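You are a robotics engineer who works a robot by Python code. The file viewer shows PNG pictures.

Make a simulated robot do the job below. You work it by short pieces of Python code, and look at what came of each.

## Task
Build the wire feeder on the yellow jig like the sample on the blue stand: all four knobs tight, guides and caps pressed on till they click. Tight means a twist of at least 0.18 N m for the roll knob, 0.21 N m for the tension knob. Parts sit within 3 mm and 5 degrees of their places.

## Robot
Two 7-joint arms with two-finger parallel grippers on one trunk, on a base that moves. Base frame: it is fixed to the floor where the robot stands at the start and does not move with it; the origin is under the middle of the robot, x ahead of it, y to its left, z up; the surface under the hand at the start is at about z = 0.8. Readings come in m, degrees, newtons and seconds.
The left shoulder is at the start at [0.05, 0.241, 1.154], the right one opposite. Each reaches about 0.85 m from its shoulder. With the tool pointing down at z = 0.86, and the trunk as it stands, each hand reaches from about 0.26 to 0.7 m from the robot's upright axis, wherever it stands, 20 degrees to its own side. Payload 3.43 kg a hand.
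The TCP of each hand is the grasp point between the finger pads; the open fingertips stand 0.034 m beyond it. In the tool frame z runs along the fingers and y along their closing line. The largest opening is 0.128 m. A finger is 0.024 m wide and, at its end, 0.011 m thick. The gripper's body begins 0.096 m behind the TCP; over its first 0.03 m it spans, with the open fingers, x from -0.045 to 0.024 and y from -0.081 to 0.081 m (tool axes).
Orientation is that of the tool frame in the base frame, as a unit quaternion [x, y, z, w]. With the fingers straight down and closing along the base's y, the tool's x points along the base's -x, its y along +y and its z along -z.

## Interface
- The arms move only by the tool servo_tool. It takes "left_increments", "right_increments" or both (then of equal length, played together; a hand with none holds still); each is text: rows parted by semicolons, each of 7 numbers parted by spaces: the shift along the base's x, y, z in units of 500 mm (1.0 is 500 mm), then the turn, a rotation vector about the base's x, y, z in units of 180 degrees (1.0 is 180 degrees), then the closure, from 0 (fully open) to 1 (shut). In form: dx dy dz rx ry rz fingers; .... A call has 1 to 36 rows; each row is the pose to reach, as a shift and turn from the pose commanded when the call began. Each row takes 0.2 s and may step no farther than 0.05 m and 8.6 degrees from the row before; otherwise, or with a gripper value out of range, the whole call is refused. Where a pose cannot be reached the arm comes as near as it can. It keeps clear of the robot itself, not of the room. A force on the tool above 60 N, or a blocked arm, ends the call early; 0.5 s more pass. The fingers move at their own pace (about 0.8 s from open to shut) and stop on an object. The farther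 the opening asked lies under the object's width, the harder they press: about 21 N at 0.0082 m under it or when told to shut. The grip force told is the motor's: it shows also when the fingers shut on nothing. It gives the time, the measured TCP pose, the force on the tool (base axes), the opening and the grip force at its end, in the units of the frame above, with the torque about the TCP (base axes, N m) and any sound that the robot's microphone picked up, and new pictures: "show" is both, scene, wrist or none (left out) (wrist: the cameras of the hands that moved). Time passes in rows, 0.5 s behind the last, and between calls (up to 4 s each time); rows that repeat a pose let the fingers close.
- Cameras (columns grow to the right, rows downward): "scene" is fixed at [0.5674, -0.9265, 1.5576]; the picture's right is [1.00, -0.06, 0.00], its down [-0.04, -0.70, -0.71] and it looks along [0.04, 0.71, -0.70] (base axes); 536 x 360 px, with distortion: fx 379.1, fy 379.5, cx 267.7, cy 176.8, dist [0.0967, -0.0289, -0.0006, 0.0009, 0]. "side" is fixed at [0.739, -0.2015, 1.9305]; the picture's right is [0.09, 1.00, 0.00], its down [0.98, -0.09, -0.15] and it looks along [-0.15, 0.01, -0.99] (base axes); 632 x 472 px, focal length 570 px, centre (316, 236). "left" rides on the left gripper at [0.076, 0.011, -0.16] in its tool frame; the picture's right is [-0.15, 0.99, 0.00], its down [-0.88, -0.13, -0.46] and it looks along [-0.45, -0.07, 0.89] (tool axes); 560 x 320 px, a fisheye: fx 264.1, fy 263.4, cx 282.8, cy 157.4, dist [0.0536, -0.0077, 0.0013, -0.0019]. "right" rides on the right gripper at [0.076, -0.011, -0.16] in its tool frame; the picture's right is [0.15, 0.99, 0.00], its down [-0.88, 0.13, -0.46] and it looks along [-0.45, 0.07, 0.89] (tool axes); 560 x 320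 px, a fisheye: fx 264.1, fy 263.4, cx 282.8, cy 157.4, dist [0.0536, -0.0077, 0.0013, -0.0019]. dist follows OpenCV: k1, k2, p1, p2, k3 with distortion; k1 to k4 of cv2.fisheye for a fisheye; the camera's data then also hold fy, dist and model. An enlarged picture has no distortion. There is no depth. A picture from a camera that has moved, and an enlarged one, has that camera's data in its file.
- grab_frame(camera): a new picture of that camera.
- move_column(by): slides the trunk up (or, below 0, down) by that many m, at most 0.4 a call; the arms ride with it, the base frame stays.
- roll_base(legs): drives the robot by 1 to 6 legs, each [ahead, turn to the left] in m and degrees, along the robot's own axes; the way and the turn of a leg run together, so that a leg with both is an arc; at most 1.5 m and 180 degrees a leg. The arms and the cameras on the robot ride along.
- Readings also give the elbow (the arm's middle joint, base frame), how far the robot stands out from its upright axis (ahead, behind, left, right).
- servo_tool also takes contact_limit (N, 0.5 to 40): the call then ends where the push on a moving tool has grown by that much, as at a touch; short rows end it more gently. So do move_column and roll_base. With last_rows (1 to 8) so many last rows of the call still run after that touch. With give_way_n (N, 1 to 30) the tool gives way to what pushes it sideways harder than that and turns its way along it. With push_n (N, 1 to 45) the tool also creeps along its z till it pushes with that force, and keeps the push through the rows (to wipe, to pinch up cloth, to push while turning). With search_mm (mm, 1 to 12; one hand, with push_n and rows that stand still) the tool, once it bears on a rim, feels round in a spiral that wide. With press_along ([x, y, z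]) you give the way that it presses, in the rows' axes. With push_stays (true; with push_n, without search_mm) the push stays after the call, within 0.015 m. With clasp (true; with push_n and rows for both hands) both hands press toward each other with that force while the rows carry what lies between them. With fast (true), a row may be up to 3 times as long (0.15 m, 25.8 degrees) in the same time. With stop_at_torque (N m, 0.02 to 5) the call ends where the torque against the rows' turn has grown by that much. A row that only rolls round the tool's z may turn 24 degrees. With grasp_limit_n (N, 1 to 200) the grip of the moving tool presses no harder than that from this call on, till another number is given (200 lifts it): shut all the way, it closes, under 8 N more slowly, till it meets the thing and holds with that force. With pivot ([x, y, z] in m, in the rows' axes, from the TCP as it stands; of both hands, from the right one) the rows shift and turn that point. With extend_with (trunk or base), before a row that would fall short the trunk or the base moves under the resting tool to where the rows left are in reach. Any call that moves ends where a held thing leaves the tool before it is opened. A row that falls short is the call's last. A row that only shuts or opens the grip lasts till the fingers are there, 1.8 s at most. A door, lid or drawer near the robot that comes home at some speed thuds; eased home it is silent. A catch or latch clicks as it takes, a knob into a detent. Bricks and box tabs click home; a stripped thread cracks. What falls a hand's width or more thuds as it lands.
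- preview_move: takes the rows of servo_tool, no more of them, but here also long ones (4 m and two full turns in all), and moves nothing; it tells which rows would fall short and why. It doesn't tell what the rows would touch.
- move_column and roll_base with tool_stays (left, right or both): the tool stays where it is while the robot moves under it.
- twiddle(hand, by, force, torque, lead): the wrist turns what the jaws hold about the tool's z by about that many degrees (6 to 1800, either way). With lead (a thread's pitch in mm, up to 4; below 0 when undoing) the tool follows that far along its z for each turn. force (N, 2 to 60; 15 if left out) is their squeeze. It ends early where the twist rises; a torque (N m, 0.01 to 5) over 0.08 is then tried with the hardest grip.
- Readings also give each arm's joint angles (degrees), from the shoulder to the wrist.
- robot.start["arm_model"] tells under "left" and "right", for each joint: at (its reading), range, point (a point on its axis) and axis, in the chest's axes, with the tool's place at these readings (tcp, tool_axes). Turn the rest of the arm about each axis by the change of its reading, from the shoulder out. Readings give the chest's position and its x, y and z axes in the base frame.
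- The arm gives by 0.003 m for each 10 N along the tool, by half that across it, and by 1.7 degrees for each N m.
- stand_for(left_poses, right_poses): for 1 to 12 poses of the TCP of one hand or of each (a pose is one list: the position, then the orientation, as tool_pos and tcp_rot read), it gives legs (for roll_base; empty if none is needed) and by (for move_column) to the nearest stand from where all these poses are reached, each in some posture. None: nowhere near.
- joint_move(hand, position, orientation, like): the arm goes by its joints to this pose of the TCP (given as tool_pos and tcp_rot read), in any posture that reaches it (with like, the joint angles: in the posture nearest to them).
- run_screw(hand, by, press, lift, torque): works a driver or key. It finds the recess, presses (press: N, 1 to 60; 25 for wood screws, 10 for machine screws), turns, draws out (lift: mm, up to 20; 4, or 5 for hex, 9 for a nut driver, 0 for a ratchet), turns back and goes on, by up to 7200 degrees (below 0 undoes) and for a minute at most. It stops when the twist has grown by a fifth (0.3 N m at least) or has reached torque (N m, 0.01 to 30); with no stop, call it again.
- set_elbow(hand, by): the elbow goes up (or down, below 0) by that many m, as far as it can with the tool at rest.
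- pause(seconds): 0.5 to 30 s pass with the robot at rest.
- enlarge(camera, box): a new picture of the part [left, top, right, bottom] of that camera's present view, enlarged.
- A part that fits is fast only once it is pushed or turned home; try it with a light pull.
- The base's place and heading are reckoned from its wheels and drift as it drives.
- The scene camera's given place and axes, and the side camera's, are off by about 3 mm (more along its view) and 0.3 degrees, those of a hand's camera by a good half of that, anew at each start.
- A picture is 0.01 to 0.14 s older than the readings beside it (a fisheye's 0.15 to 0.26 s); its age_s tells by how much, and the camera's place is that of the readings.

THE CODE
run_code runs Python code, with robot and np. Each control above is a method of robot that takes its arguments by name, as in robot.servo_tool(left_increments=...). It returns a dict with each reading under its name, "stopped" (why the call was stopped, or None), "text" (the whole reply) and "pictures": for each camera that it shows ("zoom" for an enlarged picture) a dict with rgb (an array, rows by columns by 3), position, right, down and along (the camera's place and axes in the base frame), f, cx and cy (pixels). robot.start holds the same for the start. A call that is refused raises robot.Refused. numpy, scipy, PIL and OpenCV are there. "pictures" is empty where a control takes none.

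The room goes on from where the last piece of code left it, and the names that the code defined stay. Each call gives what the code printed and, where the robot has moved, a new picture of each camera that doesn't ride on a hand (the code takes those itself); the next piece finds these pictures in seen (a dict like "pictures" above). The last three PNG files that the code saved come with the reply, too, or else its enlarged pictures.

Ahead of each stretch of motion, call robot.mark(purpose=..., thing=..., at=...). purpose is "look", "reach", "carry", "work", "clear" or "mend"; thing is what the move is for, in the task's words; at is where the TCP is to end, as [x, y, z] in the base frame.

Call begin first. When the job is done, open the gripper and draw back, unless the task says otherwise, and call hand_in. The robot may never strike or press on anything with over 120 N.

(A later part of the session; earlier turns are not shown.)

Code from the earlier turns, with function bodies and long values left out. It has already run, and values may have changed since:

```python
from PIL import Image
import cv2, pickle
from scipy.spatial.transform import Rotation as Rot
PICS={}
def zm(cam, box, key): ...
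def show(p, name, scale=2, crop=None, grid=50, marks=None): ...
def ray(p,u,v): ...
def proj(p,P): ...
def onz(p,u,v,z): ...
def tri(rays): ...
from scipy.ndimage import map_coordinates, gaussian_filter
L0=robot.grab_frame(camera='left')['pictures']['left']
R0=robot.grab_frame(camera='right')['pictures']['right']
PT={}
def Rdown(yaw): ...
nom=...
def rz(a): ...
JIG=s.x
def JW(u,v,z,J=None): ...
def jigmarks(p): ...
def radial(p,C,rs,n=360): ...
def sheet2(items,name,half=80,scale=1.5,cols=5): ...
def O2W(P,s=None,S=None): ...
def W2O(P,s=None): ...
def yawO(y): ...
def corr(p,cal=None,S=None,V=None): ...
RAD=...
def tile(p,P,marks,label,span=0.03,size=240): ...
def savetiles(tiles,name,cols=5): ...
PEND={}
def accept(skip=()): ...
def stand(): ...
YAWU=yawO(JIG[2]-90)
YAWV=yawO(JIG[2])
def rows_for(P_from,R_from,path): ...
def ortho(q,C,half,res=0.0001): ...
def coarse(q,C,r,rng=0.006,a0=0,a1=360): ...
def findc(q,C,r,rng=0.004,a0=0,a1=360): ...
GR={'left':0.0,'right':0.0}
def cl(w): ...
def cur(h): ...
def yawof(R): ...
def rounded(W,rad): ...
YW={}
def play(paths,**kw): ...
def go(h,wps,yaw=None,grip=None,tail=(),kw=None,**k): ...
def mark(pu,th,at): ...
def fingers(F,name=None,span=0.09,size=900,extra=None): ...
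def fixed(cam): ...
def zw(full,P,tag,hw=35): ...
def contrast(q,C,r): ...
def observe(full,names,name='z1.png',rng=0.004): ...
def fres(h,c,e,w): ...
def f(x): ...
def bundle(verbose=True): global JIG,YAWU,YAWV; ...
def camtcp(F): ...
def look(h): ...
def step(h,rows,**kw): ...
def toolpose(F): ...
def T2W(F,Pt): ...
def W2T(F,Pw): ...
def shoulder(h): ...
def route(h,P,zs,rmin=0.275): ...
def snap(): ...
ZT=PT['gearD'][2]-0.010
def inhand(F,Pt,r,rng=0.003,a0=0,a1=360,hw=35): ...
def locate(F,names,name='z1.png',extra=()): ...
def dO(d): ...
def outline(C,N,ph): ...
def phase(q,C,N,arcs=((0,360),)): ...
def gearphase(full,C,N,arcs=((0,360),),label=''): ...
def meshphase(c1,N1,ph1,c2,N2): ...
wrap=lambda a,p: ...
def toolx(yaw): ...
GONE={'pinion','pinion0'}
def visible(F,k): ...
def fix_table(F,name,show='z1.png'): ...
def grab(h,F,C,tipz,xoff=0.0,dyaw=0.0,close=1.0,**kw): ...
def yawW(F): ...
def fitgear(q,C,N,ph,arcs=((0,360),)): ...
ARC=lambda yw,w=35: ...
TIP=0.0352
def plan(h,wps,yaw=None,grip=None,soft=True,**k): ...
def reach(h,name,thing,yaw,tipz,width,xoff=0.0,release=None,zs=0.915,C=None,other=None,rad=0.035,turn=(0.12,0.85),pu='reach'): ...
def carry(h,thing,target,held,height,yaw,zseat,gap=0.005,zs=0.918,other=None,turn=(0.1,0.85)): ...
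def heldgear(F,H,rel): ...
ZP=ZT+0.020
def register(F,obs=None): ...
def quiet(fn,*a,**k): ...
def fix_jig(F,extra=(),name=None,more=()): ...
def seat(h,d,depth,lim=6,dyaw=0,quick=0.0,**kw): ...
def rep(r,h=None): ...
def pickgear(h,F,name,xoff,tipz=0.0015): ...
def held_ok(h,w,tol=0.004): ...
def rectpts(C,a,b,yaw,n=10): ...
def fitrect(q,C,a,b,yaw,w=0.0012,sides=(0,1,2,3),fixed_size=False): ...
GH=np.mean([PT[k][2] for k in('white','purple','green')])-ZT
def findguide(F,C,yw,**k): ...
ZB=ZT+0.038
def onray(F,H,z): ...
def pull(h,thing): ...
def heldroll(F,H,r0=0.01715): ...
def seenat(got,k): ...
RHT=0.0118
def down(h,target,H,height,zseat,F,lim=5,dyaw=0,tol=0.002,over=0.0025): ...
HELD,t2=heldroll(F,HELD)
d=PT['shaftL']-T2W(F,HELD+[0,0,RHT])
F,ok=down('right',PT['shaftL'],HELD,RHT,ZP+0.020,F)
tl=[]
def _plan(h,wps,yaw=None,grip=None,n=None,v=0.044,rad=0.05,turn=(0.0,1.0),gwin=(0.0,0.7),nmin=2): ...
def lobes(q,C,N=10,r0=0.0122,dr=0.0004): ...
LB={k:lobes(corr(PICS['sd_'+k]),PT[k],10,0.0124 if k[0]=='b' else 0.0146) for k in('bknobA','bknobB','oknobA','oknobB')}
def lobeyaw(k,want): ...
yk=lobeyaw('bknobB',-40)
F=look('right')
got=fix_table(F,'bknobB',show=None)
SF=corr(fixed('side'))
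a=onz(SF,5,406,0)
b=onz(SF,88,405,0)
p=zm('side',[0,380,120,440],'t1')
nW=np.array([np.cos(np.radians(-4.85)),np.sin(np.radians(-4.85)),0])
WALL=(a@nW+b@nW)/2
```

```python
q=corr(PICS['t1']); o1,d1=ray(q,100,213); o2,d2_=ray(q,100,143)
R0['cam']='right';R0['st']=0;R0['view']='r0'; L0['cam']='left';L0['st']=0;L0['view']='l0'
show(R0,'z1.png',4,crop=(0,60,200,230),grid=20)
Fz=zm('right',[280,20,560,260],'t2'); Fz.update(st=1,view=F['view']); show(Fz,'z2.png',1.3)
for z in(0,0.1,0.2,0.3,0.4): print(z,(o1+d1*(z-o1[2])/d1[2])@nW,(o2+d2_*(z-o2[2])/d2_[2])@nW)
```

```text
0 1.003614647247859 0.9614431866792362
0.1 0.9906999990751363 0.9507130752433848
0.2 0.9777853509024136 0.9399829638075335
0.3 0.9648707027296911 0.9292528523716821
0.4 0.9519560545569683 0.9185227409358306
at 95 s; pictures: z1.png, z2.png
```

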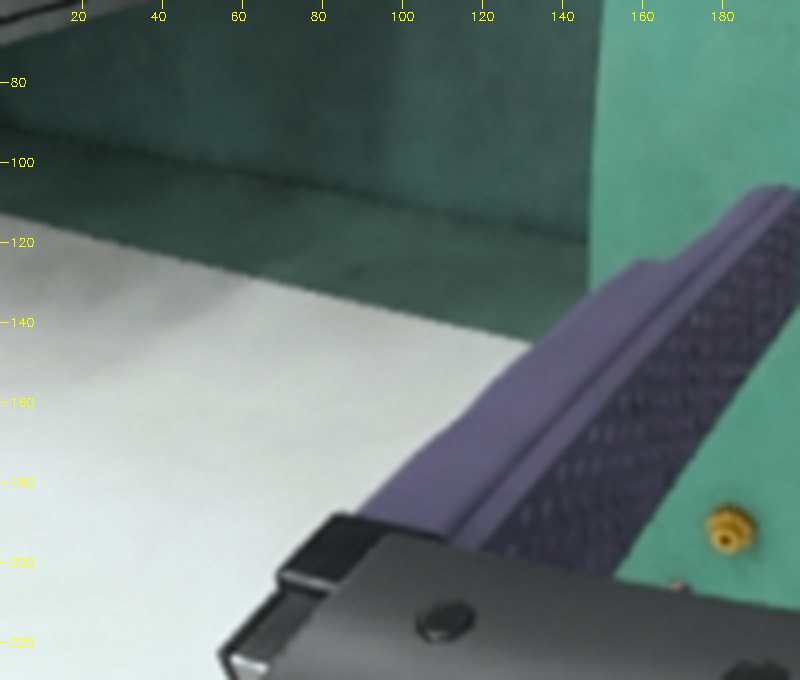

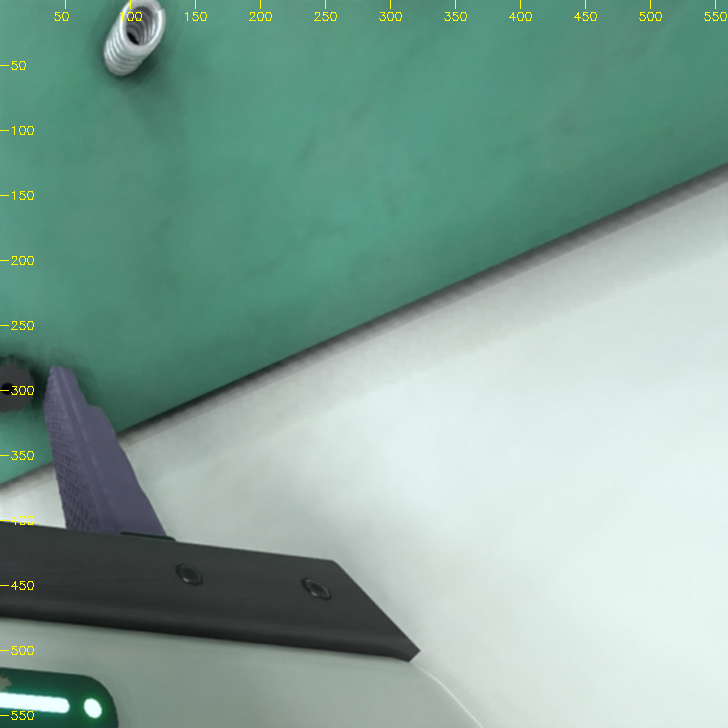

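```python
WALL=0.9614; BKH=0.020
HELD=grab('right',F,seenat(got,'bknobB'),0.008); GONE.add('bknobB'); held_ok('right',0.024)
F=look('right'); zc=(toolpose(F)[0][2]+F['read'][2]+ZT+0.008+TIP)/3; HELD[2]=zc-PT['bknobB'][2]
HELD,t=inhand(F,HELD,0.0033)
YW['right']=-20
r=carry('right','roll knob (left)',PT['shaftL'],HELD,BKH,50.0,ZP+0.032,zs=0.925,turn=(0.03,0.85)); held_ok('right',0.024)
F=look('right'); fix_jig(F); HELD,t2=inhand(F,HELD,0.0033); savetiles([t,t2],'z1.png')
d=PT['shaftL']-T2W(F,HELD+[0,0,BKH]); print('to go',d*1e3); Image.fromarray(F['rgb']).resize((1120,640)).save('z2.png')
Lf=look('left'); p=zw(Lf,PT['shaftL'],'t',25); Image.fromarray(tile(p,PT['shaftL'],[],'from the left',span=0.06,size=500)).save('z3.png')
```

```text
last step [ 0.8   0.54 -1.26]
r t=96.5 pos [ 0.8463 -0.5652  0.842 ] yaw -42.8 tilt [0. 0.] F [0.9, 0.2, 0.0] M [0.0, -0.01, -0.02] open 0.0246 grip 21.4 q [  62   93  -78   69  -83   76 -126]
v040r tcp by camera [ 0.8464 -0.5663  0.8413] minus reading [ 0.1 -1.1 -0.7] yaw -43.18 tilt [ 0.11 -0.07]
held at [-0.38  0.04 23.  ] r 3.37 rms 0.008 ct 69
r t=101.4 pos [ 0.5191 -0.0679  0.9104] yaw 49.8 tilt [-0.05  0.1 ] F [0.5, 0.5, 0.0] M [0.04, 0.0, 0.0] open 0.0246 grip 21.4 q [  82   33  -81  125  -93   97 -104]
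v041r tcp by camera [ 0.5205 -0.0688  0.9104] minus reading [ 1.4 -0.9 -0. ] yaw 49.45 tilt [-0.14  0.15]
view offset [-0.62  0.36 -0.11] [-0.11 -0.09  0.07] res {'pivotR': 0.04, 'studL': 0.07, 'studR': 0.05, 'rivNL': 0.04, 'rivFR': 0.09}
held at [-0.34  0.04 23.  ] r 3.40 rms 0.011 ct 38
to go [ 0.5506  0.3138 -4.9057]
v042l tcp by camera [0.3993 0.239  1.0793] minus reading [ 0.   1.6 -1.4] yaw 14.98 tilt [0.13 0.3 ]
at 101 s; pictures: scene, side, z1.png, z2.png, z3.png
```

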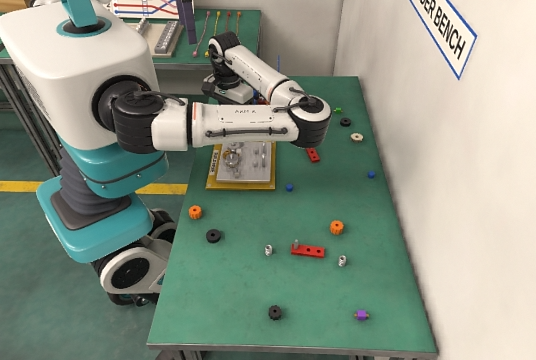

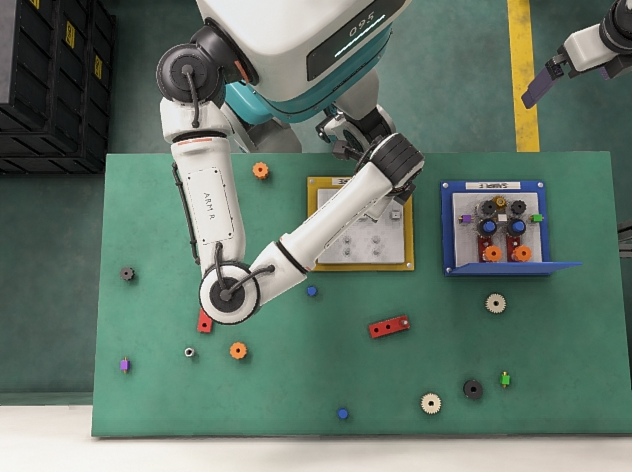

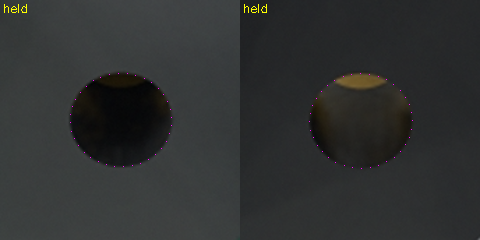

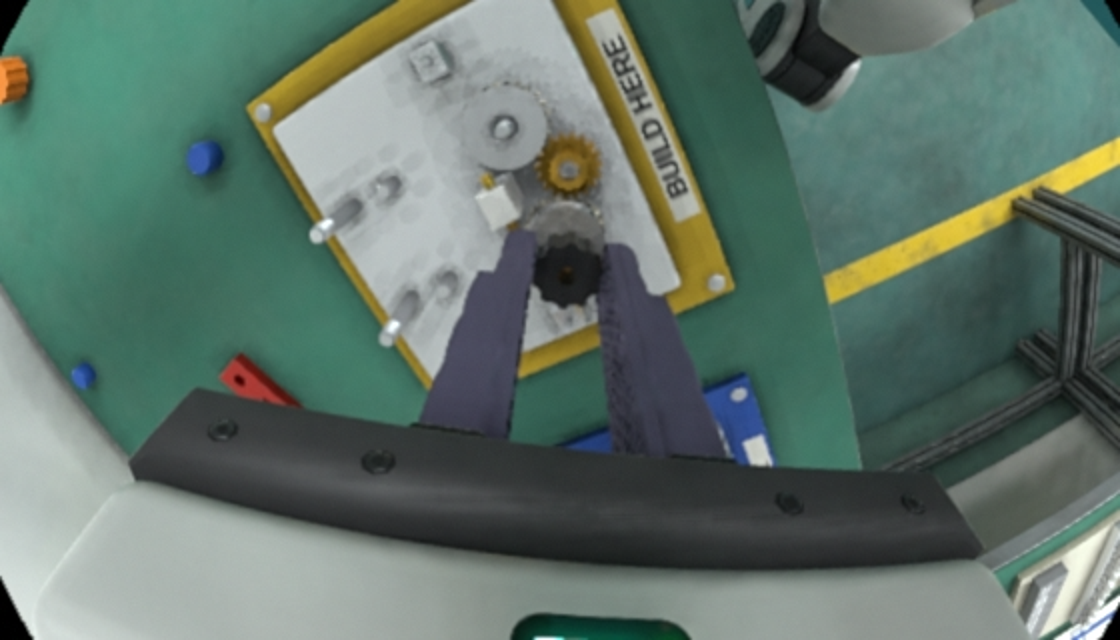

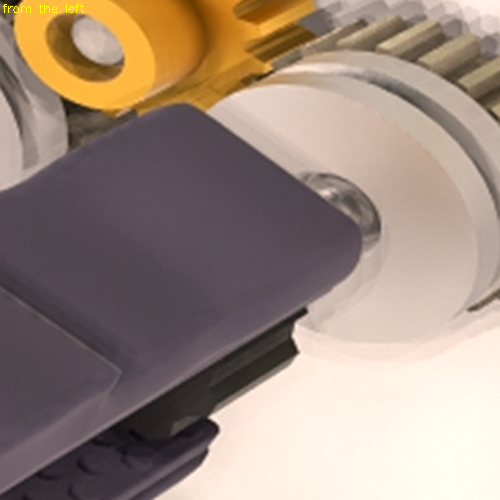

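```python
r=seat('right',dO(d),-d[2]+0.013,lim=3.5)
F=look('right'); fix_jig(F); H2,t2=inhand(F,HELD,0.0033); print('underside from the tip',(T2W(F,H2+[0,0,BKH])-PT['shaftL'])*1e3); fingers(F,'z2.png',span=0.05,size=500)
```

```text
r t=103.0 pos [ 0.5208 -0.0676  0.8973] yaw 49.8 tilt [-0.1  -0.05] F [-0.5, 0.8, 0.4] M [0.0, -0.02, -0.01] open 0.0246 grip 20.7 q [  81   33  -82  124  -95   96 -104]
  | stopped in row 5 (right hand): the force on the tool changed by as much as was asked; the commanded pose now lies on the row's line, as far along as the tool got
sank 13.1 of 17.9 mm
v043r tcp by camera [ 0.5209 -0.0674  0.8961] minus reading [ 0.1  0.2 -1.2] yaw 49.46 tilt [-0.    0.07]
view offset [-0.37 -0.69  0.69] [-0.04 -0.04  0.02] res {'pivotR': 0.01, 'studL': 0.04, 'studR': 0.02, 'rivNL': 0.03, 'rivFR': 0.06}
held at [-0.42  0.1  23.  ] r 3.39 rms 0.015 ct 28
underside from the tip [ 0.1143  0.2908 -8.5473]
at 103 s; pictures: scene, side, z2.png
```

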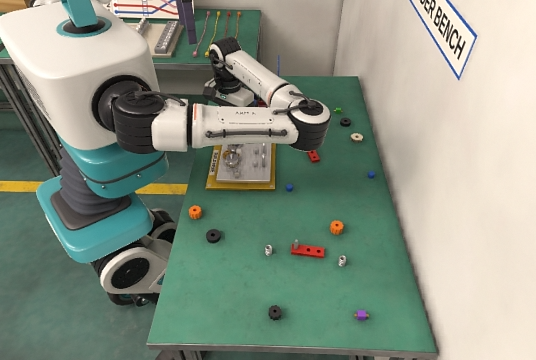

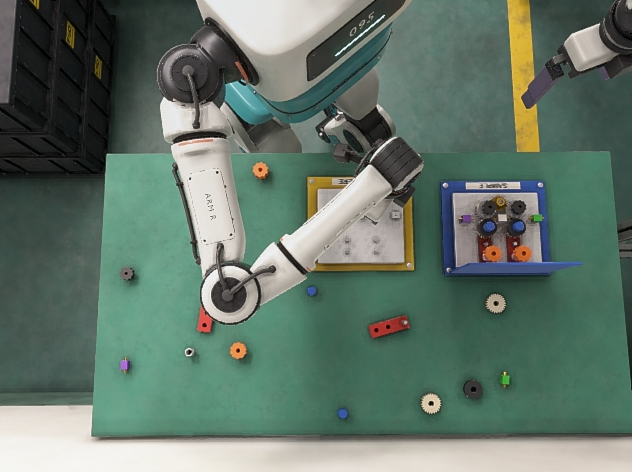

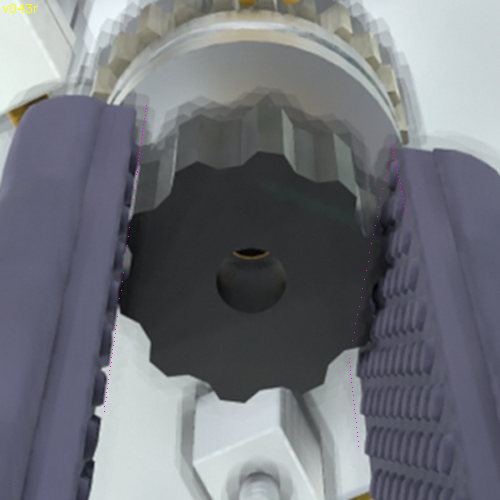

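```python
mark('work','roll knob (left)',cur('right')[0]-[0,0,0.003])
r=rep(robot.twiddle(hand='right',by=1500,force=12,torque=0.23,lead=1.0),'right')
GR['right']=cl(r['right_opening'])
F=look('right'); fix_jig(F)
def knobtop(F,post,zguess,r0):
    """height of a knob on a known post, from where its hole shows"""
    C=np.array([post[0],post[1],zguess]); p=zw(F,C,'knob'); q=corr(p); C2,r2,rms=findc(q,C,r0,0.003)
    P,e=tri([ray(q,*proj(q,C2)),(np.array(post),np.array([0,0,1.]))]); print('knob top %.2f mm above table, miss %.2f, r %.2f rms %.3f'%((P[2]-ZT)*1e3,e[0]*2e3,r2*1e3,rms)); return P[2]
knobtop(F,PT['shaftL'],ZT+0.073,0.0033); fingers(F,'z2.png',span=0.06,size=500)
```

```text
r t=164.7 pos [ 0.5209 -0.0666  0.8925] yaw 149.0 tilt [ 0.55 -0.15] F [0.4, -0.6, -0.5] M [0.0, 0.0, -0.01] open 0.039 grip 0.0 q [  64   29  -67  125 -104  111  154]
  | fingers rolled: 1160.0
  | strokes: 7
v044r tcp by camera [ 0.5205 -0.0668  0.8932] minus reading [-0.4 -0.2  0.7] yaw 148.89 tilt [ 0.64 -0.01]
view offset [ 0.57 -1.68 -1.12] [-0.02  0.05 -0.1 ] res {'pivotL': 0.02, 'pivotR': 0.06, 'studL': 0.05, 'rivFL': 0.02, 'rivNR': 0.03}
knob top 72.62 mm above table, miss 0.01, r 3.38 rms 0.021
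at 165 s; pictures: scene, side, z2.png
```

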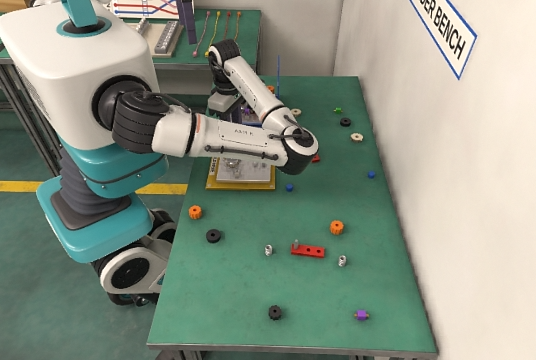

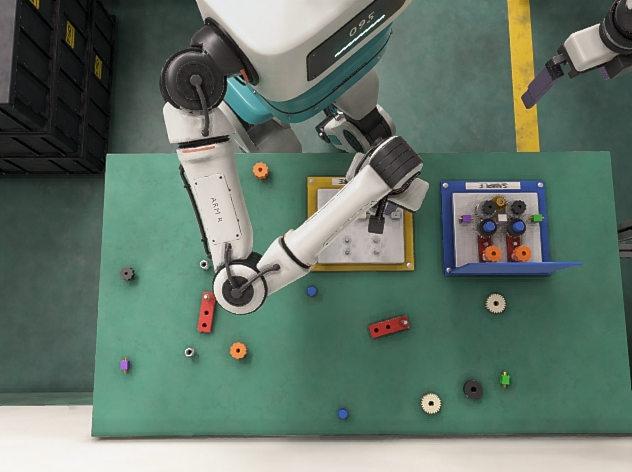

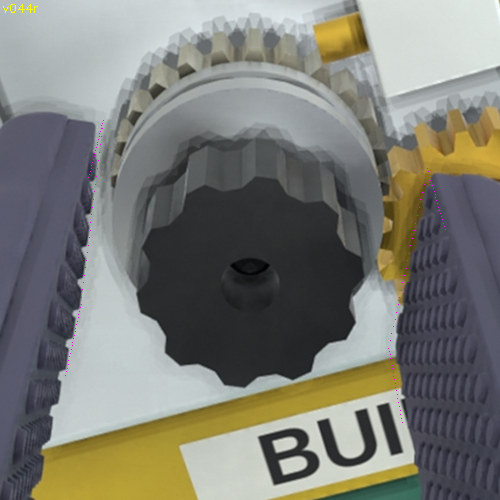

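```python
print(r['text']); print({k:v for k,v in r.items() if not k.startswith(('left','right','pictures','text','chest'))})
```

```text
clock: 164.7
left_tool_pos: [0.3992, 0.2375, 1.0806]
left_tcp_rot: [-0.13, 0.992, 0.002, 0.001]
left_contact_force: [0.1, -0.8, -0.1]
left_mean force: [-0.05, 0.02, -0.01]
left_moment: [0.01, -0.03, 0.03]
left_opening: 0.1279
left_finger_force: 0.1
left_joint angles: [113.8, 49.5, -87.4, 105.9, 110.9, -105.2, 39.5]
left_elbow: [0.1296, 0.3413, 1.2313]
right_tool_pos: [0.5209, -0.0666, 0.8925]
right_tcp_rot: [0.964, -0.267, 0.005, 0.0]
right_contact_force: [0.4, -0.6, -0.5]
right_mean force: [-0.26, 0.0, 0.19]
right_moment: [0.0, 0.0, -0.01]
right_opening: 0.039
right_finger_force: 0.0
right_joint angles: [64.5, 29.1, -67.1, 124.7, -103.9, 110.6, 154.5]
right_elbow: [0.66, -0.315, 1.029]
trunk travel left (down, up): [-0.314, 0.087]
robot x, y, heading: [0.1934, -0.1842, 34.8]
stands out: [0.457, 0.28, 0.526, 0.442]
chest position: [0.1933, -0.1801, 1.1428]
chest axes: [[0.8196, 0.573, 0.0], [-0.573, 0.8196, 0.0], [0.0, 0.0, 1.0]]
fingers rolled: 1160.0
strokes: 7
{'stopped': None, 'clock': 164.7, 'trunk travel left (down, up)': [-0.314, 0.087], 'robot x, y, heading': [0.1934, -0.1842, 34.8], 'stands out': [0.457, 0.28, 0.526, 0.442], 'fingers rolled': 1160.0, 'strokes': 7}
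at 165 s; pictures: none, as the robot has not moved
```

```python
r=rep(robot.twiddle(hand='right',by=400,force=12,torque=0.23,lead=1.0),'right'); print(r['stopped'])
GR['right']=cl(r['right_opening'])
F=look('right'); fix_jig(F); knobtop(F,PT['shaftL'],ZT+0.073,0.0033); fingers(F,'z2.png',span=0.06,size=500)
```

```text
r t=197.1 pos [ 0.5199 -0.0671  0.8926] yaw -172.3 tilt [1.03 0.07] F [0.1, 0.6, -0.2] M [0.0, 0.03, 0.0] open 0.0398 grip 0.1 q [  67   30  -70  125 -103  108  117]
  | fingers rolled: 321.0
  | strokes: 4
  | stopped: the twist at the wrist rose to the torque asked for
the twist at the wrist rose to the torque asked for
v045r tcp by camera [ 0.5197 -0.0668  0.8924] minus reading [-0.2  0.3 -0.2] yaw -172.42 tilt [ 0.91 -0.02]
view offset [ 0.86 -1.41 -0.94] [ 0.01  0.   -0.13] res {'pivotL': 0.02, 'pivotR': 0.05, 'studL': 0.03, 'studR': 0.03, 'rivFR': 0.02}
knob top 71.33 mm above table, miss 0.07, r 3.35 rms 0.018
at 197 s; pictures: scene, side, z2.png
```

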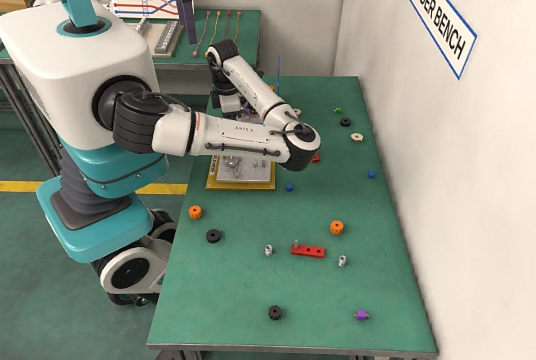

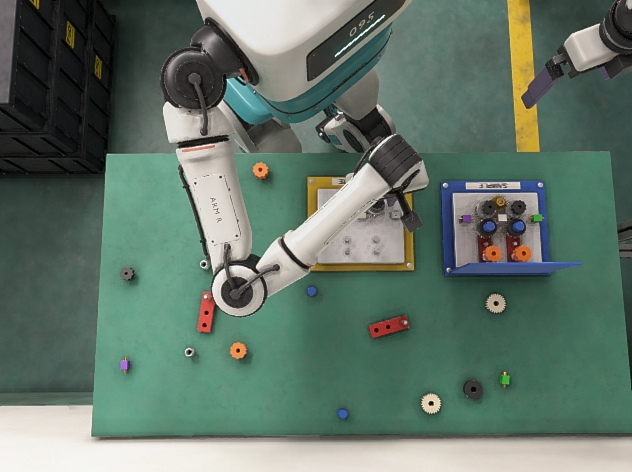

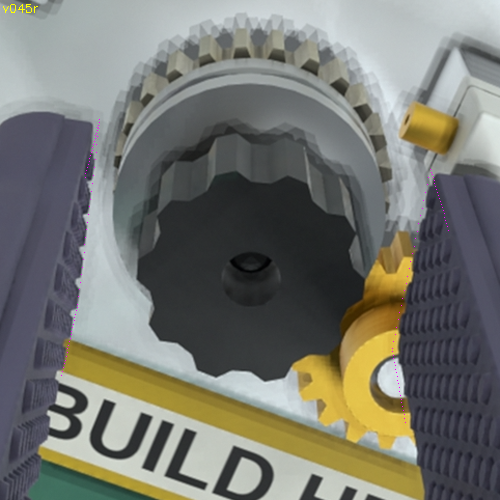

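```python
mark('clear','roll knob (left)',cur('right')[0]+[0,0,0.035])
quiet(observe,fixed('scene'),['bknobA'],None); print('still there:',list(PEND))
yk=lobeyaw('bknobA',-50); print(yk); YW['right']=-50
P=W2O(PT['bknobA']); P[2]=ZT+0.010+TIP
path=plan('right',route('right',P,0.925),yk,cl(0.042),rad=0.025,turn=(0.1,0.85))
pv=robot.preview_move(right_increments=rows_for(*cur('right'),path)); print(len(path),pv['text'])
if pv['text'].startswith('every row'):
    r=reach('right','bknobA','roll knob (right)',yk,0.010,0.042,zs=0.925,rad=0.025,turn=(0.1,0.85))
    F=look('right'); got=fix_table(F,'bknobA',show=None); fingers(F,'z2.png',span=0.06,size=500)
    C0=JW(0,0,ZB+GH); p=zw(fixed('side'),C0,'jig',45); Image.fromarray(tile(p,C0,[],'jig',span=0.13,size=600)).save('z3.png')
```

```text
still there: ['bknobA']
-67.29392089064328
24 every row is in reach
r t=202.0 pos [ 0.5988 -0.567   0.8432] yaw -67.4 tilt [0.22 0.13] F [-0.1, -0.5, -0.3] M [0.0, -0.01, 0.02] open 0.0418 grip 0.1 q [  82  138 -101  125  -94   74  -91]
v046r tcp by camera [ 0.5986 -0.5673  0.8433] minus reading [-0.2 -0.3  0.1] yaw -67.60 tilt [0.23 0.04]
bknobA d [ 0.7 -0.2] r 3.34 rms 0.007 ct 75 ok
armA_mid d [ 0.05 -1.01] r 4.54 rms 0.020 ct 96 ok
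armA_end d [-0.08 -0.88] r 4.54 rms 0.018 ct 95 ok
view offset [-0.83  0.56  1.06] [ 0.02  0.01 -0.06] res {'bknobA': 0.01, 'armA_mid': 0.05, 'armA_end': 0.04}
at 202 s; pictures: scene, side, z2.png, z3.png
```

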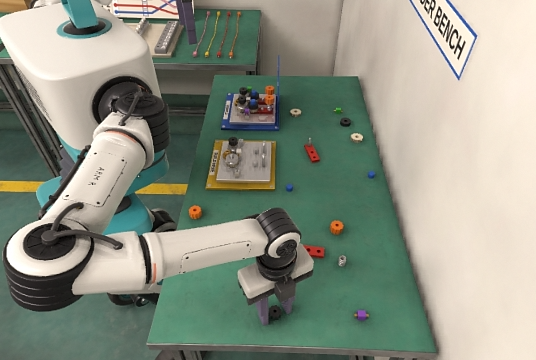

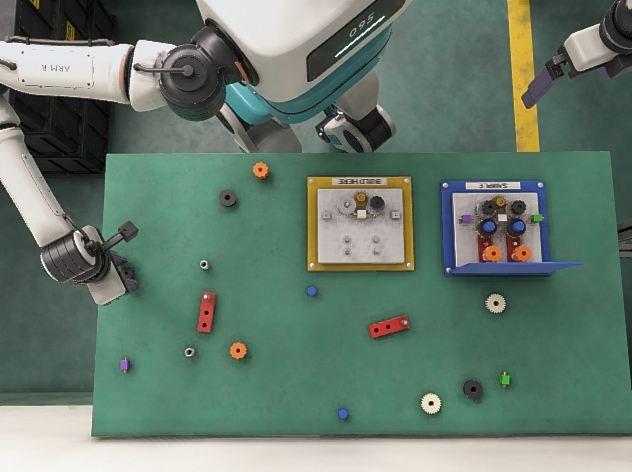

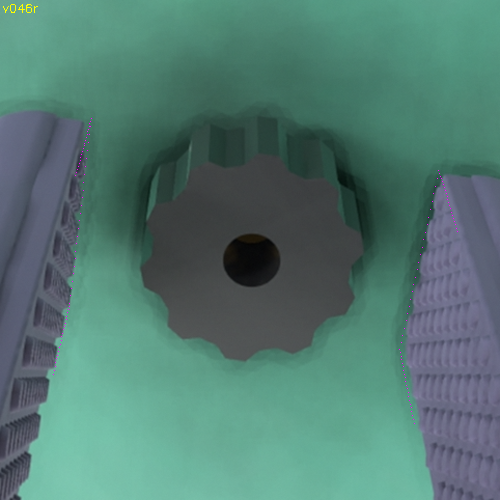

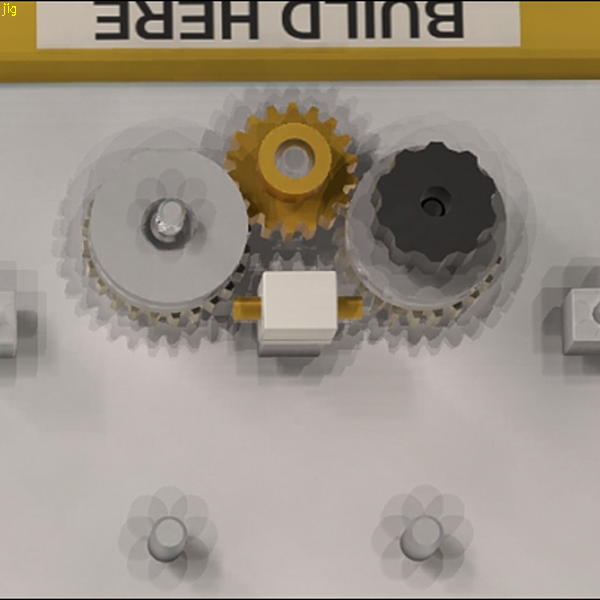

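```python
def pickknob(h,F,got,k,tipz,r0,w):
    H=grab(h,F,seenat(got,k),tipz); GONE.add(k); held_ok(h,w)
    F=look(h); g=quiet(fix_table,F,'none',None) if False else None
    zc=(toolpose(F)[0][2]+F['read'][2]+ZT+tipz+TIP-0.0005)/3; H[2]=zc-PT[k][2]
    H,t=inhand(F,H,r0); return H
HELD=pickknob('right',F,got,'bknobA',0.008,0.0033,0.024)
r=carry('right','roll knob (right)',PT['shaftR'],HELD,BKH,0.0,ZP+0.032,zs=0.928,turn=(0.15,0.85)); held_ok('right',0.024)
F=look('right'); fix_jig(F); HELD,t2=inhand(F,HELD,0.0033)
d=PT['shaftR']-T2W(F,HELD+[0,0,BKH]); print('to go',d*1e3); assert np.linalg.norm(d[:2])<0.004
r=seat('right',dO(d),-d[2]+0.012,lim=3.5)
F=look('right'); fix_jig(F); H2,t2=inhand(F,HELD,0.0033); e=(T2W(F,H2+[0,0,BKH])-PT['shaftR']); print('underside from the tip',e*1e3); fingers(F,'z2.png',span=0.05,size=500)
```

```text
last step [-0.02  0.46 -2.3 ]
r t=203.3 pos [ 0.5982 -0.5649  0.841 ] yaw -67.4 tilt [0.22 0.13] F [-0.5, 0.5, -0.2] M [-0.01, -0.02, -0.03] open 0.0246 grip 20.7 q [  82  138 -101  125  -95   73  -90]
v047r tcp by camera [ 0.5982 -0.567   0.8413] minus reading [-0.  -2.1  0.3] yaw -67.65 tilt [ 0.11 -0.07]
held at [ 0.11  0.   22.54] r 3.36 rms 0.009 ct 69
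r t=207.5 pos [ 0.5137 -0.1251  0.9114] yaw -0.1 tilt [ 0.11 -0.23] F [0.3, 0.3, -0.5] M [-0.03, 0.01, 0.04] open 0.0246 grip 20.9 q [ 82  42 -80 136 -91  97 -52]
v048r tcp by camera [ 0.5159 -0.1257  0.9107] minus reading [ 2.2 -0.6 -0.7] yaw -0.22 tilt [ 0.22 -0.27]
view offset [-1.45  0.08 -0.5 ] [-0.04  0.02 -0.06] res {'pivotR': 0.04, 'rivNL': 0.03, 'rivNR': 0.04}
held at [ 0.13 -0.   22.54] r 3.39 rms 0.011 ct 43
to go [ 0.5325  2.3255 -5.3298]
r t=209.2 pos [ 0.5156 -0.1222  0.8979] yaw -0.1 tilt [ 0.11 -0.23] F [-0.6, -0.5, 1.1] M [0.02, 0.03, -0.02] open 0.0246 grip 20.5 q [ 81  42 -82 135 -94  96 -52]
  | stopped in row 5 (right hand): the force on the tool changed by as much as was asked; the commanded pose now lies on the row's line, as far along as the tool got
sank 13.5 of 17.3 mm
v049r tcp by camera [ 0.5154 -0.1227  0.8966] minus reading [-0.2 -0.5 -1.3] yaw -0.18 tilt [ 0.19 -0.29]
view offset [-0.33 -0.67  0.47] [-0.01  0.01 -0.13] res {'rivNL': 0.01, 'rivNR': 0.01}
held at [ 0.13 -0.04 22.54] r 3.38 rms 0.016 ct 31
underside from the tip [ 0.0902 -0.1057 -7.8211]
at 209 s; pictures: scene, side, z2.png
```

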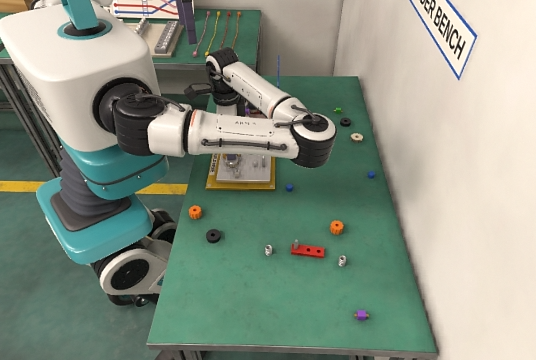

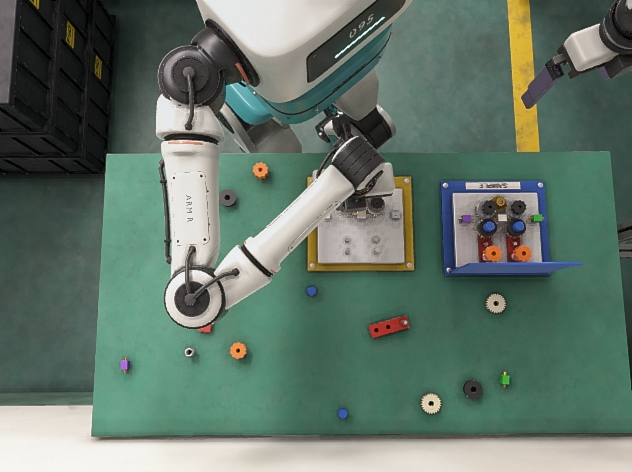

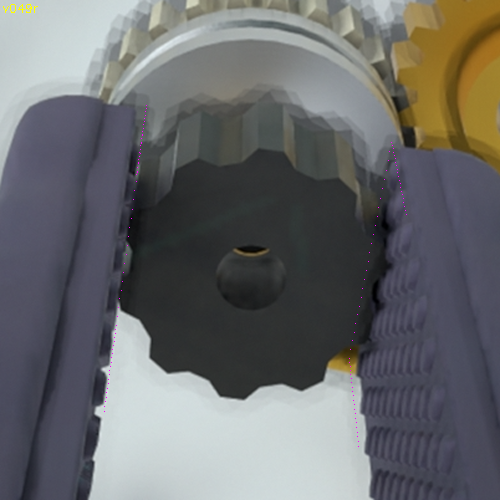

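```python
def screw(h,thing,post,torque,lead,zguess,r0,by=1700,force=12):
    mark('work',thing,cur(h)[0]-[0,0,0.004])
    r=rep(robot.twiddle(hand=h,by=by,force=force,torque=torque,lead=lead),h); GR[h]=cl(r[h+'_opening'])
    F=look(h); fix_jig(F); z=knobtop(F,post,zguess,r0); fingers(F,'z2.png',span=0.06,size=500)
    return r,z
r,z=screw('right','roll knob (right)',PT['shaftR'],0.23,1.0,ZT+0.073,0.0033)
if not r['stopped'] and ZT+0.0705<z<ZT+0.0745 and 'heard' not in r['text']:
    r,z=screw('right','roll knob (right)',PT['shaftR'],0.23,1.0,ZT+0.072,0.0033,by=800)
print(r['right_elbow'],r['chest position'])
```

```text
r t=268.6 pos [ 0.5142 -0.1227  0.8937] yaw 159.0 tilt [-0.09  0.13] F [-0.1, -0.6, 0.1] M [0.0, 0.01, 0.0] open 0.04 grip 0.1 q [  60   38  -62  136 -101  112  146]
  | fingers rolled: 1100.0
  | strokes: 7
v050r tcp by camera [ 0.5138 -0.1224  0.8938] minus reading [-0.4  0.3  0.1] yaw 159.02 tilt [-0.16  0.26]
view offset [ 1.37 -1.7  -0.19] [ 0.   -0.   -0.12] res {'pivotR': 0.03, 'studL': 0.06, 'rivFL': 0.01}
knob top 72.41 mm above table, miss 0.02, r 3.39 rms 0.016
r t=309.7 pos [ 0.5151 -0.1226  0.8939] yaw -34.6 tilt [0. 0.] F [0.1, -0.4, 0.6] M [0.03, -0.01, 0.01] open 0.0392 grip 0.0 q [ 67  40 -69 136 -98 106 -20]
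  | fingers rolled: 364.0
  | strokes: 5
  | stopped: the twist at the wrist rose to the torque asked for
v051r tcp by camera [ 0.5154 -0.1239  0.8937] minus reading [ 0.3 -1.3 -0.2] yaw -34.55 tilt [-0.03  0.08]
view offset [-0.48  0.29 -0.62] [-0.    0.04 -0.11] res {'rivNL': 0.02, 'rivFL': 0.01, 'rivNR': 0.01}
knob top 71.84 mm above table, miss 0.18, r 3.38 rms 0.013
[0.669, -0.3702, 1.0496] [0.1941, -0.182, 1.1386]
at 310 s; pictures: scene, side, z2.png
```

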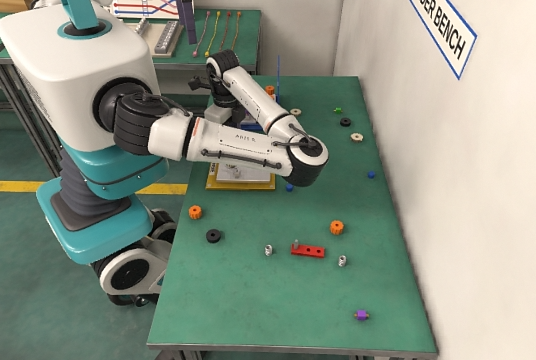

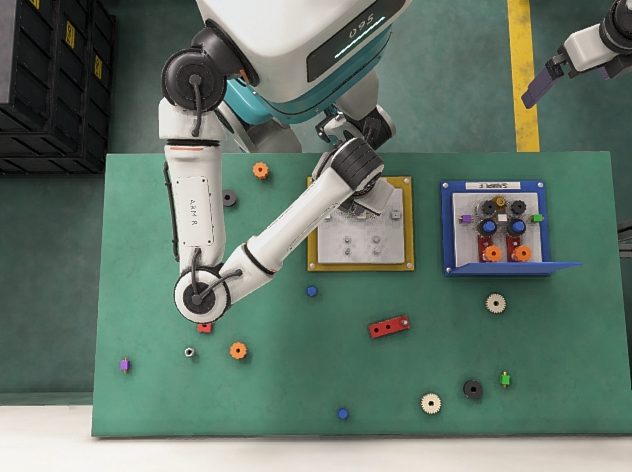

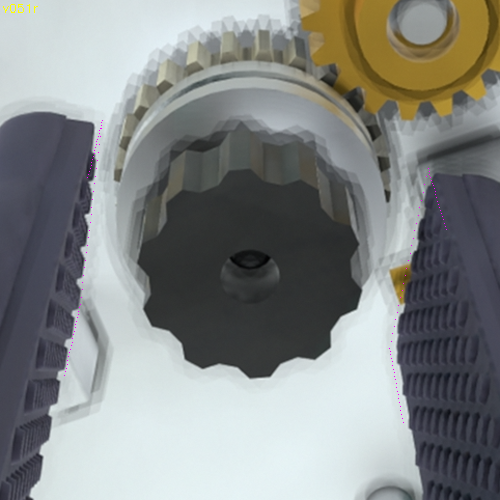

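```python
for k in('armA_mid','armA_end','armB_mid','armB_end'): RAD[k]=0.00455
def armyaw(a): v=PT[a+'_end']-PT[a+'_tip']; return np.degrees(np.arctan2(v[1],v[0]))
mark('clear','roll knob (right)',cur('right')[0]+[0,0,0.035])
quiet(observe,fixed('side'),['armA_end'],None); print('still there:',list(PEND),armyaw('armA'))
r=reach('right','armA_mid','red arm (right)',yawO(armyaw('armA')),0.005,0.040,zs=0.925,rad=0.025)
F=look('right'); got=fix_table(F,'armA_mid',show='z1.png'); fingers(F,'z2.png',span=0.1,size=600)
```

```text
still there: ['armA_end'] -11.777578015280532
r t=313.5 pos [ 0.6908 -0.4196  0.8382] yaw -13.0 tilt [-0.01 -0.11] F [0.0, 0.1, -0.1] M [0.01, 0.0, 0.02] open 0.0392 grip 0.1 q [  66  106  -84  122  -94   73 -115]
v052r tcp by camera [ 0.6905 -0.4203  0.8379] minus reading [-0.3 -0.7 -0.3] yaw -13.16 tilt [-0.03 -0.16]
armA_mid d [ 0.46 -0.32] r 4.60 rms 0.032 ct 96 ok
armA_end d [ 0.31 -0.23] r 4.58 rms 0.028 ct 101 ok
capA d [ 0.47 -0.62] r 7.80 rms 0.013 ct 35 ok
rivFR d [ 0.51 -0.99] r 4.92 rms 0.007 ct 55 ok
view offset [-0.37  0.36  0.55] [-0.01  0.07 -0.02] res {'armA_mid': 0.05, 'armA_end': 0.07, 'capA': 0.16, 'rivFR': 0.11}
at 314 s; pictures: scene, side, z1.png, z2.png
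```

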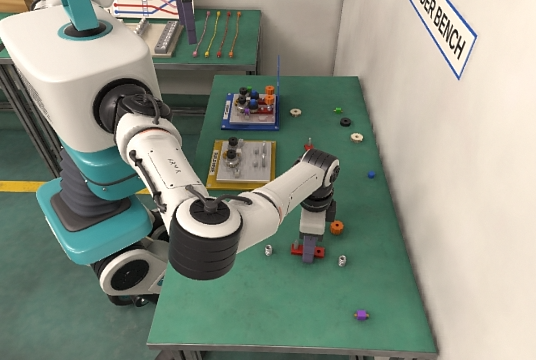

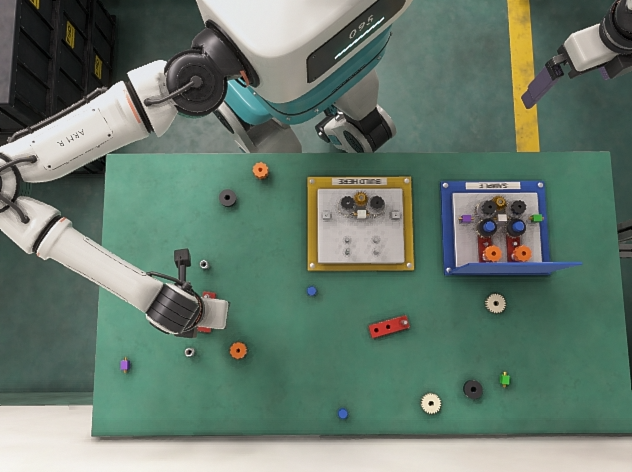

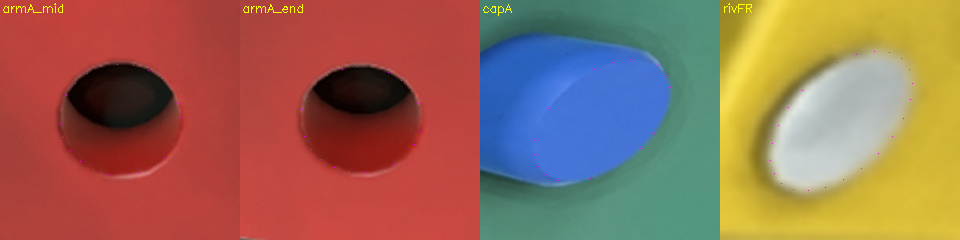

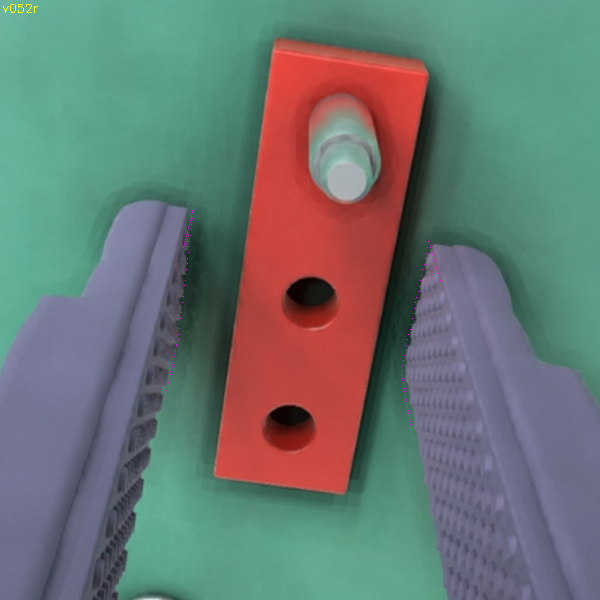

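```python
def handz(F,want):
    """height of the hand at a grasp: from other parts in view if there are enough, else the mean of the readings"""
    got=quiet(fix_table_all,F); z3=(F['tcp'][2]+F['read'][2]+want-0.0005)/3
    z=toolpose(F)[0][2] if len(got)>=2 else z3
    print('hand z %.4f (readings %.4f) from'%(z,z3),list(got)); return z
def fix_table_all(F):
    P=toolpose(F)[0]
    nb=[k for k in RAD if k not in GONE and not k.startswith(('s_','shaft','pin','motor','pivot','stud')) and visible(F,k) and np.linalg.norm(PT[k][:2]-P[:2])<0.3]
    observe(F,nb[:6],None); got=dict(PEND)
    if got: register(F)
    return got
def heldarm(F,zt):
    Hm,t1=quiet(inhand,F,np.array([0,0,zt]),0.00455); He,t2=quiet(inhand,F,np.array([-0.024,0,zt]),0.00455); Ht,t3=quiet(inhand,F,np.array([0.030,0,zt-0.0297]),0.0023)
    print('holes',np.round(Hm*1e3,2),np.round(He*1e3,2),'axle tip',np.round(Ht*1e3,2),'spacing %.2f'%(np.linalg.norm(Hm-He)*1e3)); return Hm,He,Ht,[t1,t2,t3]
def doarm_carry(a,side,F,got,thing):
    grab('right',F,seenat(got,a+'_mid'),0.0018); GONE.update({a+'_mid',a+'_end'}); held_ok('right',0.024)
    F=look('right'); zt=handz(F,ZT+0.0018+TIP)-PT[a+'_mid'][2]; Hm,He,Ht,tl=heldarm(F,zt)
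    tgt=JW(*nom['pivot'+side],PT['stud'+side][2])
    r=carry('right',thing,tgt,Hm,0.010,YAWV,ZP,zs=0.922,turn=(0.1,0.75)); held_ok('right',0.024)
    F=look('right'); fix_jig(F); Hm,He,Ht,tl2=heldarm(F,zt); savetiles(tl+tl2,'z1.png',6)
    v=T2W(F,He)-T2W(F,Ht); dyaw=JIG[2]-np.degrees(np.arctan2(v[1],v[0]))
    mid=(Hm+He)/2; tgt=JW(0.060,nom['pivot'+side][1],PT['stud'+side][2]); tgt=tgt-np.cross([0,0,np.radians(dyaw)],T2W(F,mid)-toolpose(F)[0])
    print('to go',(tgt-T2W(F,mid+[0,0,0.010]))*1e3,'turn',dyaw); fingers(F,'z2.png',span=0.12,size=600)
    return F,mid,tgt,dyaw
F,mid,tgt,dyaw=doarm_carry('armA','R',F,got,'red arm (right)')
```

```text
last step [ 0.47  1.59 -2.49]
r t=314.4 pos [ 0.6906 -0.4166  0.8358] yaw -13.0 tilt [-0.01 -0.11] F [-0.3, -0.5, 0.1] M [0.01, -0.02, 0.01] open 0.0231 grip 21.0 q [  66  105  -84  122  -94   73 -114]
v053r tcp by camera [ 0.6907 -0.4188  0.8356] minus reading [ 0.1 -2.2 -0.2] yaw -13.18 tilt [ 0.04 -0.15]
hand z 0.8352 (readings 0.8356) from ['capA', 'rivFR']
holes [-0.8   0.08 26.58] [-24.69   0.15  26.58] axle tip [29.06 -0.19 -3.12] spacing 23.89
r t=317.8 pos [ 0.5789 -0.131   0.9084] yaw -6.1 tilt [-0.34  0.13] F [-0.4, 1.6, -0.9] M [0.0, 0.01, 0.03] open 0.0231 grip 20.8 q [ 78  50 -76 128 -92  98 -62]
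v054r tcp by camera [ 0.5802 -0.131   0.9079] minus reading [ 1.3  0.  -0.5] yaw -6.17 tilt [-0.25  0.19]
view offset [-0.42 -0.4  -0.64] [-0.03 -0.01 -0.09] res {'pivotL': 0.04, 'rivNL': 0.01, 'rivFL': 0.03}
holes [-0.56 -0.03 26.58] [-24.56   0.03  26.58] axle tip [29.07 -0.29 -3.12] spacing 24.00
to go [ 0.3304  1.0647 -5.1268] turn -0.08706545658857667
at 318 s; pictures: scene, side, z1.png, z2.png
```

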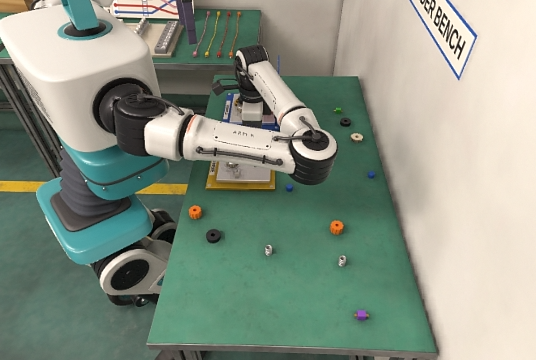

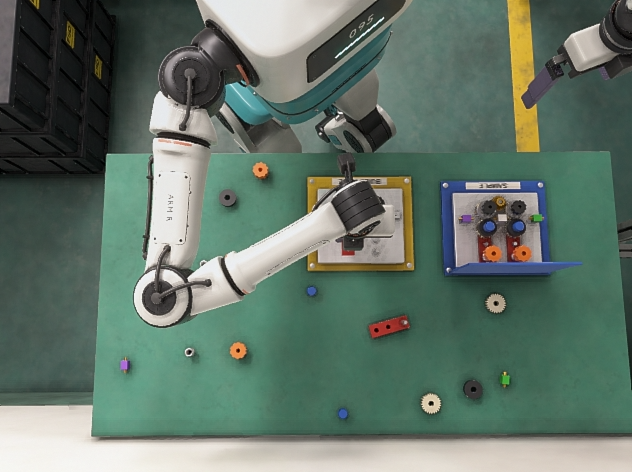

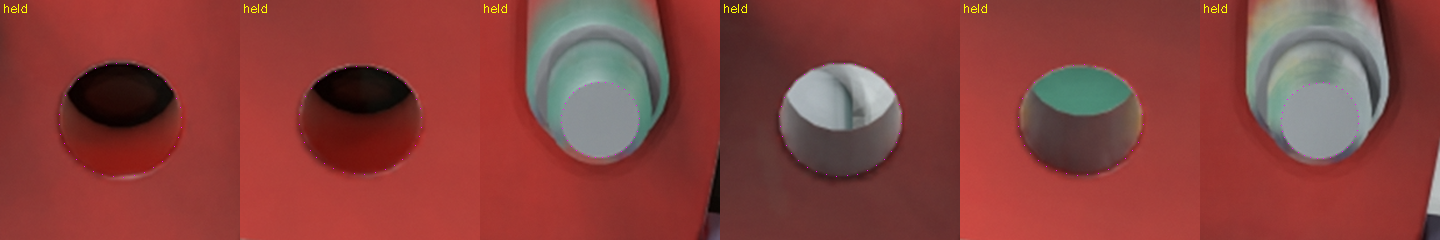

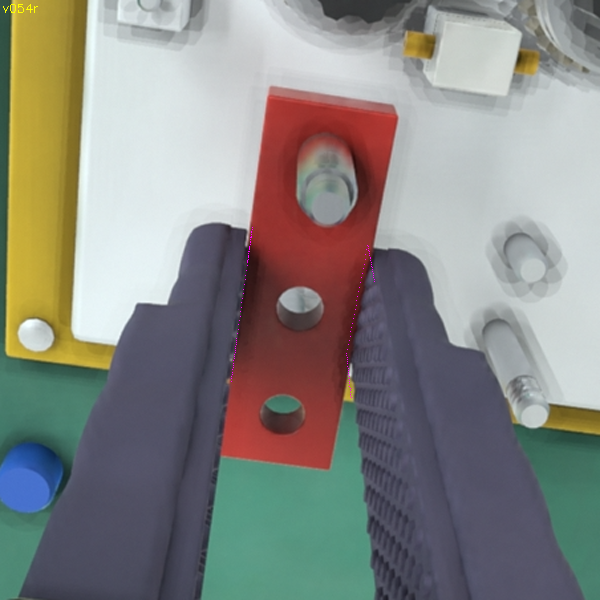

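```python
F,ok=down('right',tgt,mid,0.010,ZP,F,dyaw=dyaw,lim=5); fingers(F,'z3.png',span=0.12,size=600)
if ok:
    mark('clear','red arm (right)',cur('right')[0]+[0,0,0.05])
    quiet(observe,fixed('side'),['armB_end','armB_mid'],None); print('still there:',list(PEND),armyaw('armB'))
    r=reach('right','armB_mid','red arm (left)',yawO(armyaw('armB')),0.005,0.040,zs=0.917,rad=0.02,release=0.032,turn=(0.2,0.8))
    F=look('right'); got=fix_table(F,'armB_mid',show=None); fingers(F,'z2.png',span=0.1,size=500)
```

```text
r t=321.0 pos [ 0.5803 -0.1303  0.8553] yaw -6.1 tilt [-0.22  0.13] F [0.2, -0.2, 0.6] M [-0.02, -0.02, 0.0] open 0.0231 grip 21.0 q [  72   50  -80  127 -101   94  -63]
  | stopped in row 12 (right hand): the force on the tool changed by as much as was asked; the commanded pose now lies on the row's line, as far along as the tool got
sank 53.1 of 54.3 mm
v055r tcp by camera [ 0.5822 -0.1306  0.8561] minus reading [ 1.9 -0.3  0.8] yaw -6.22 tilt [-0.22  0.17]
view offset [-2.45 -0.07 -0.71] [-0.12 -0.09  0.  ] res {'pivotL': 0.06, 'pivotR': 0.07, 'studR': 0.07, 'rivFL': 0.06, 'rivFR': 0.09}
underside from its seat [-0.11 -0.57  0.05]
still there: ['armB_end', 'armB_mid'] -79.53168838979535
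r t=325.9 pos [ 0.7557 -0.0691  0.8392] yaw -80.6 tilt [ 0.17 -0.15] F [0.4, -0.1, 0.0] M [0.03, -0.05, 0.02] open 0.0393 grip 0.1 q [  74   39  -77   84 -103   92  -21]
v056r tcp by camera [ 0.7558 -0.0694  0.8403] minus reading [ 0.1 -0.3  1.1] yaw -80.71 tilt [ 0.05 -0.28]
armB_mid d [ 0.11 -0.65] r 4.71 rms 0.030 ct 105 ok
armB_end d [ 0.05 -0.52] r 4.66 rms 0.029 ct 122 ok
gearC d [ 0.18 -0.01] r 5.45 rms 0.009 ct 182 ok
brollB d [0.31 0.37] r 17.23 rms 0.015 ct 24 ok
rivFL d [-0.51 -0.4 ] r 4.94 rms 0.032 ct 179 ok
view offset [ 0.1   0.33 -0.73] [-0.03 -0.03 -0.09] res {'armB_mid': 0.21, 'armB_end': 0.02, 'gearC': 0.24, 'brollB': 0.07, 'rivFL': 0.04}
at 326 s; pictures: scene, side, z3.png, z2.png
```

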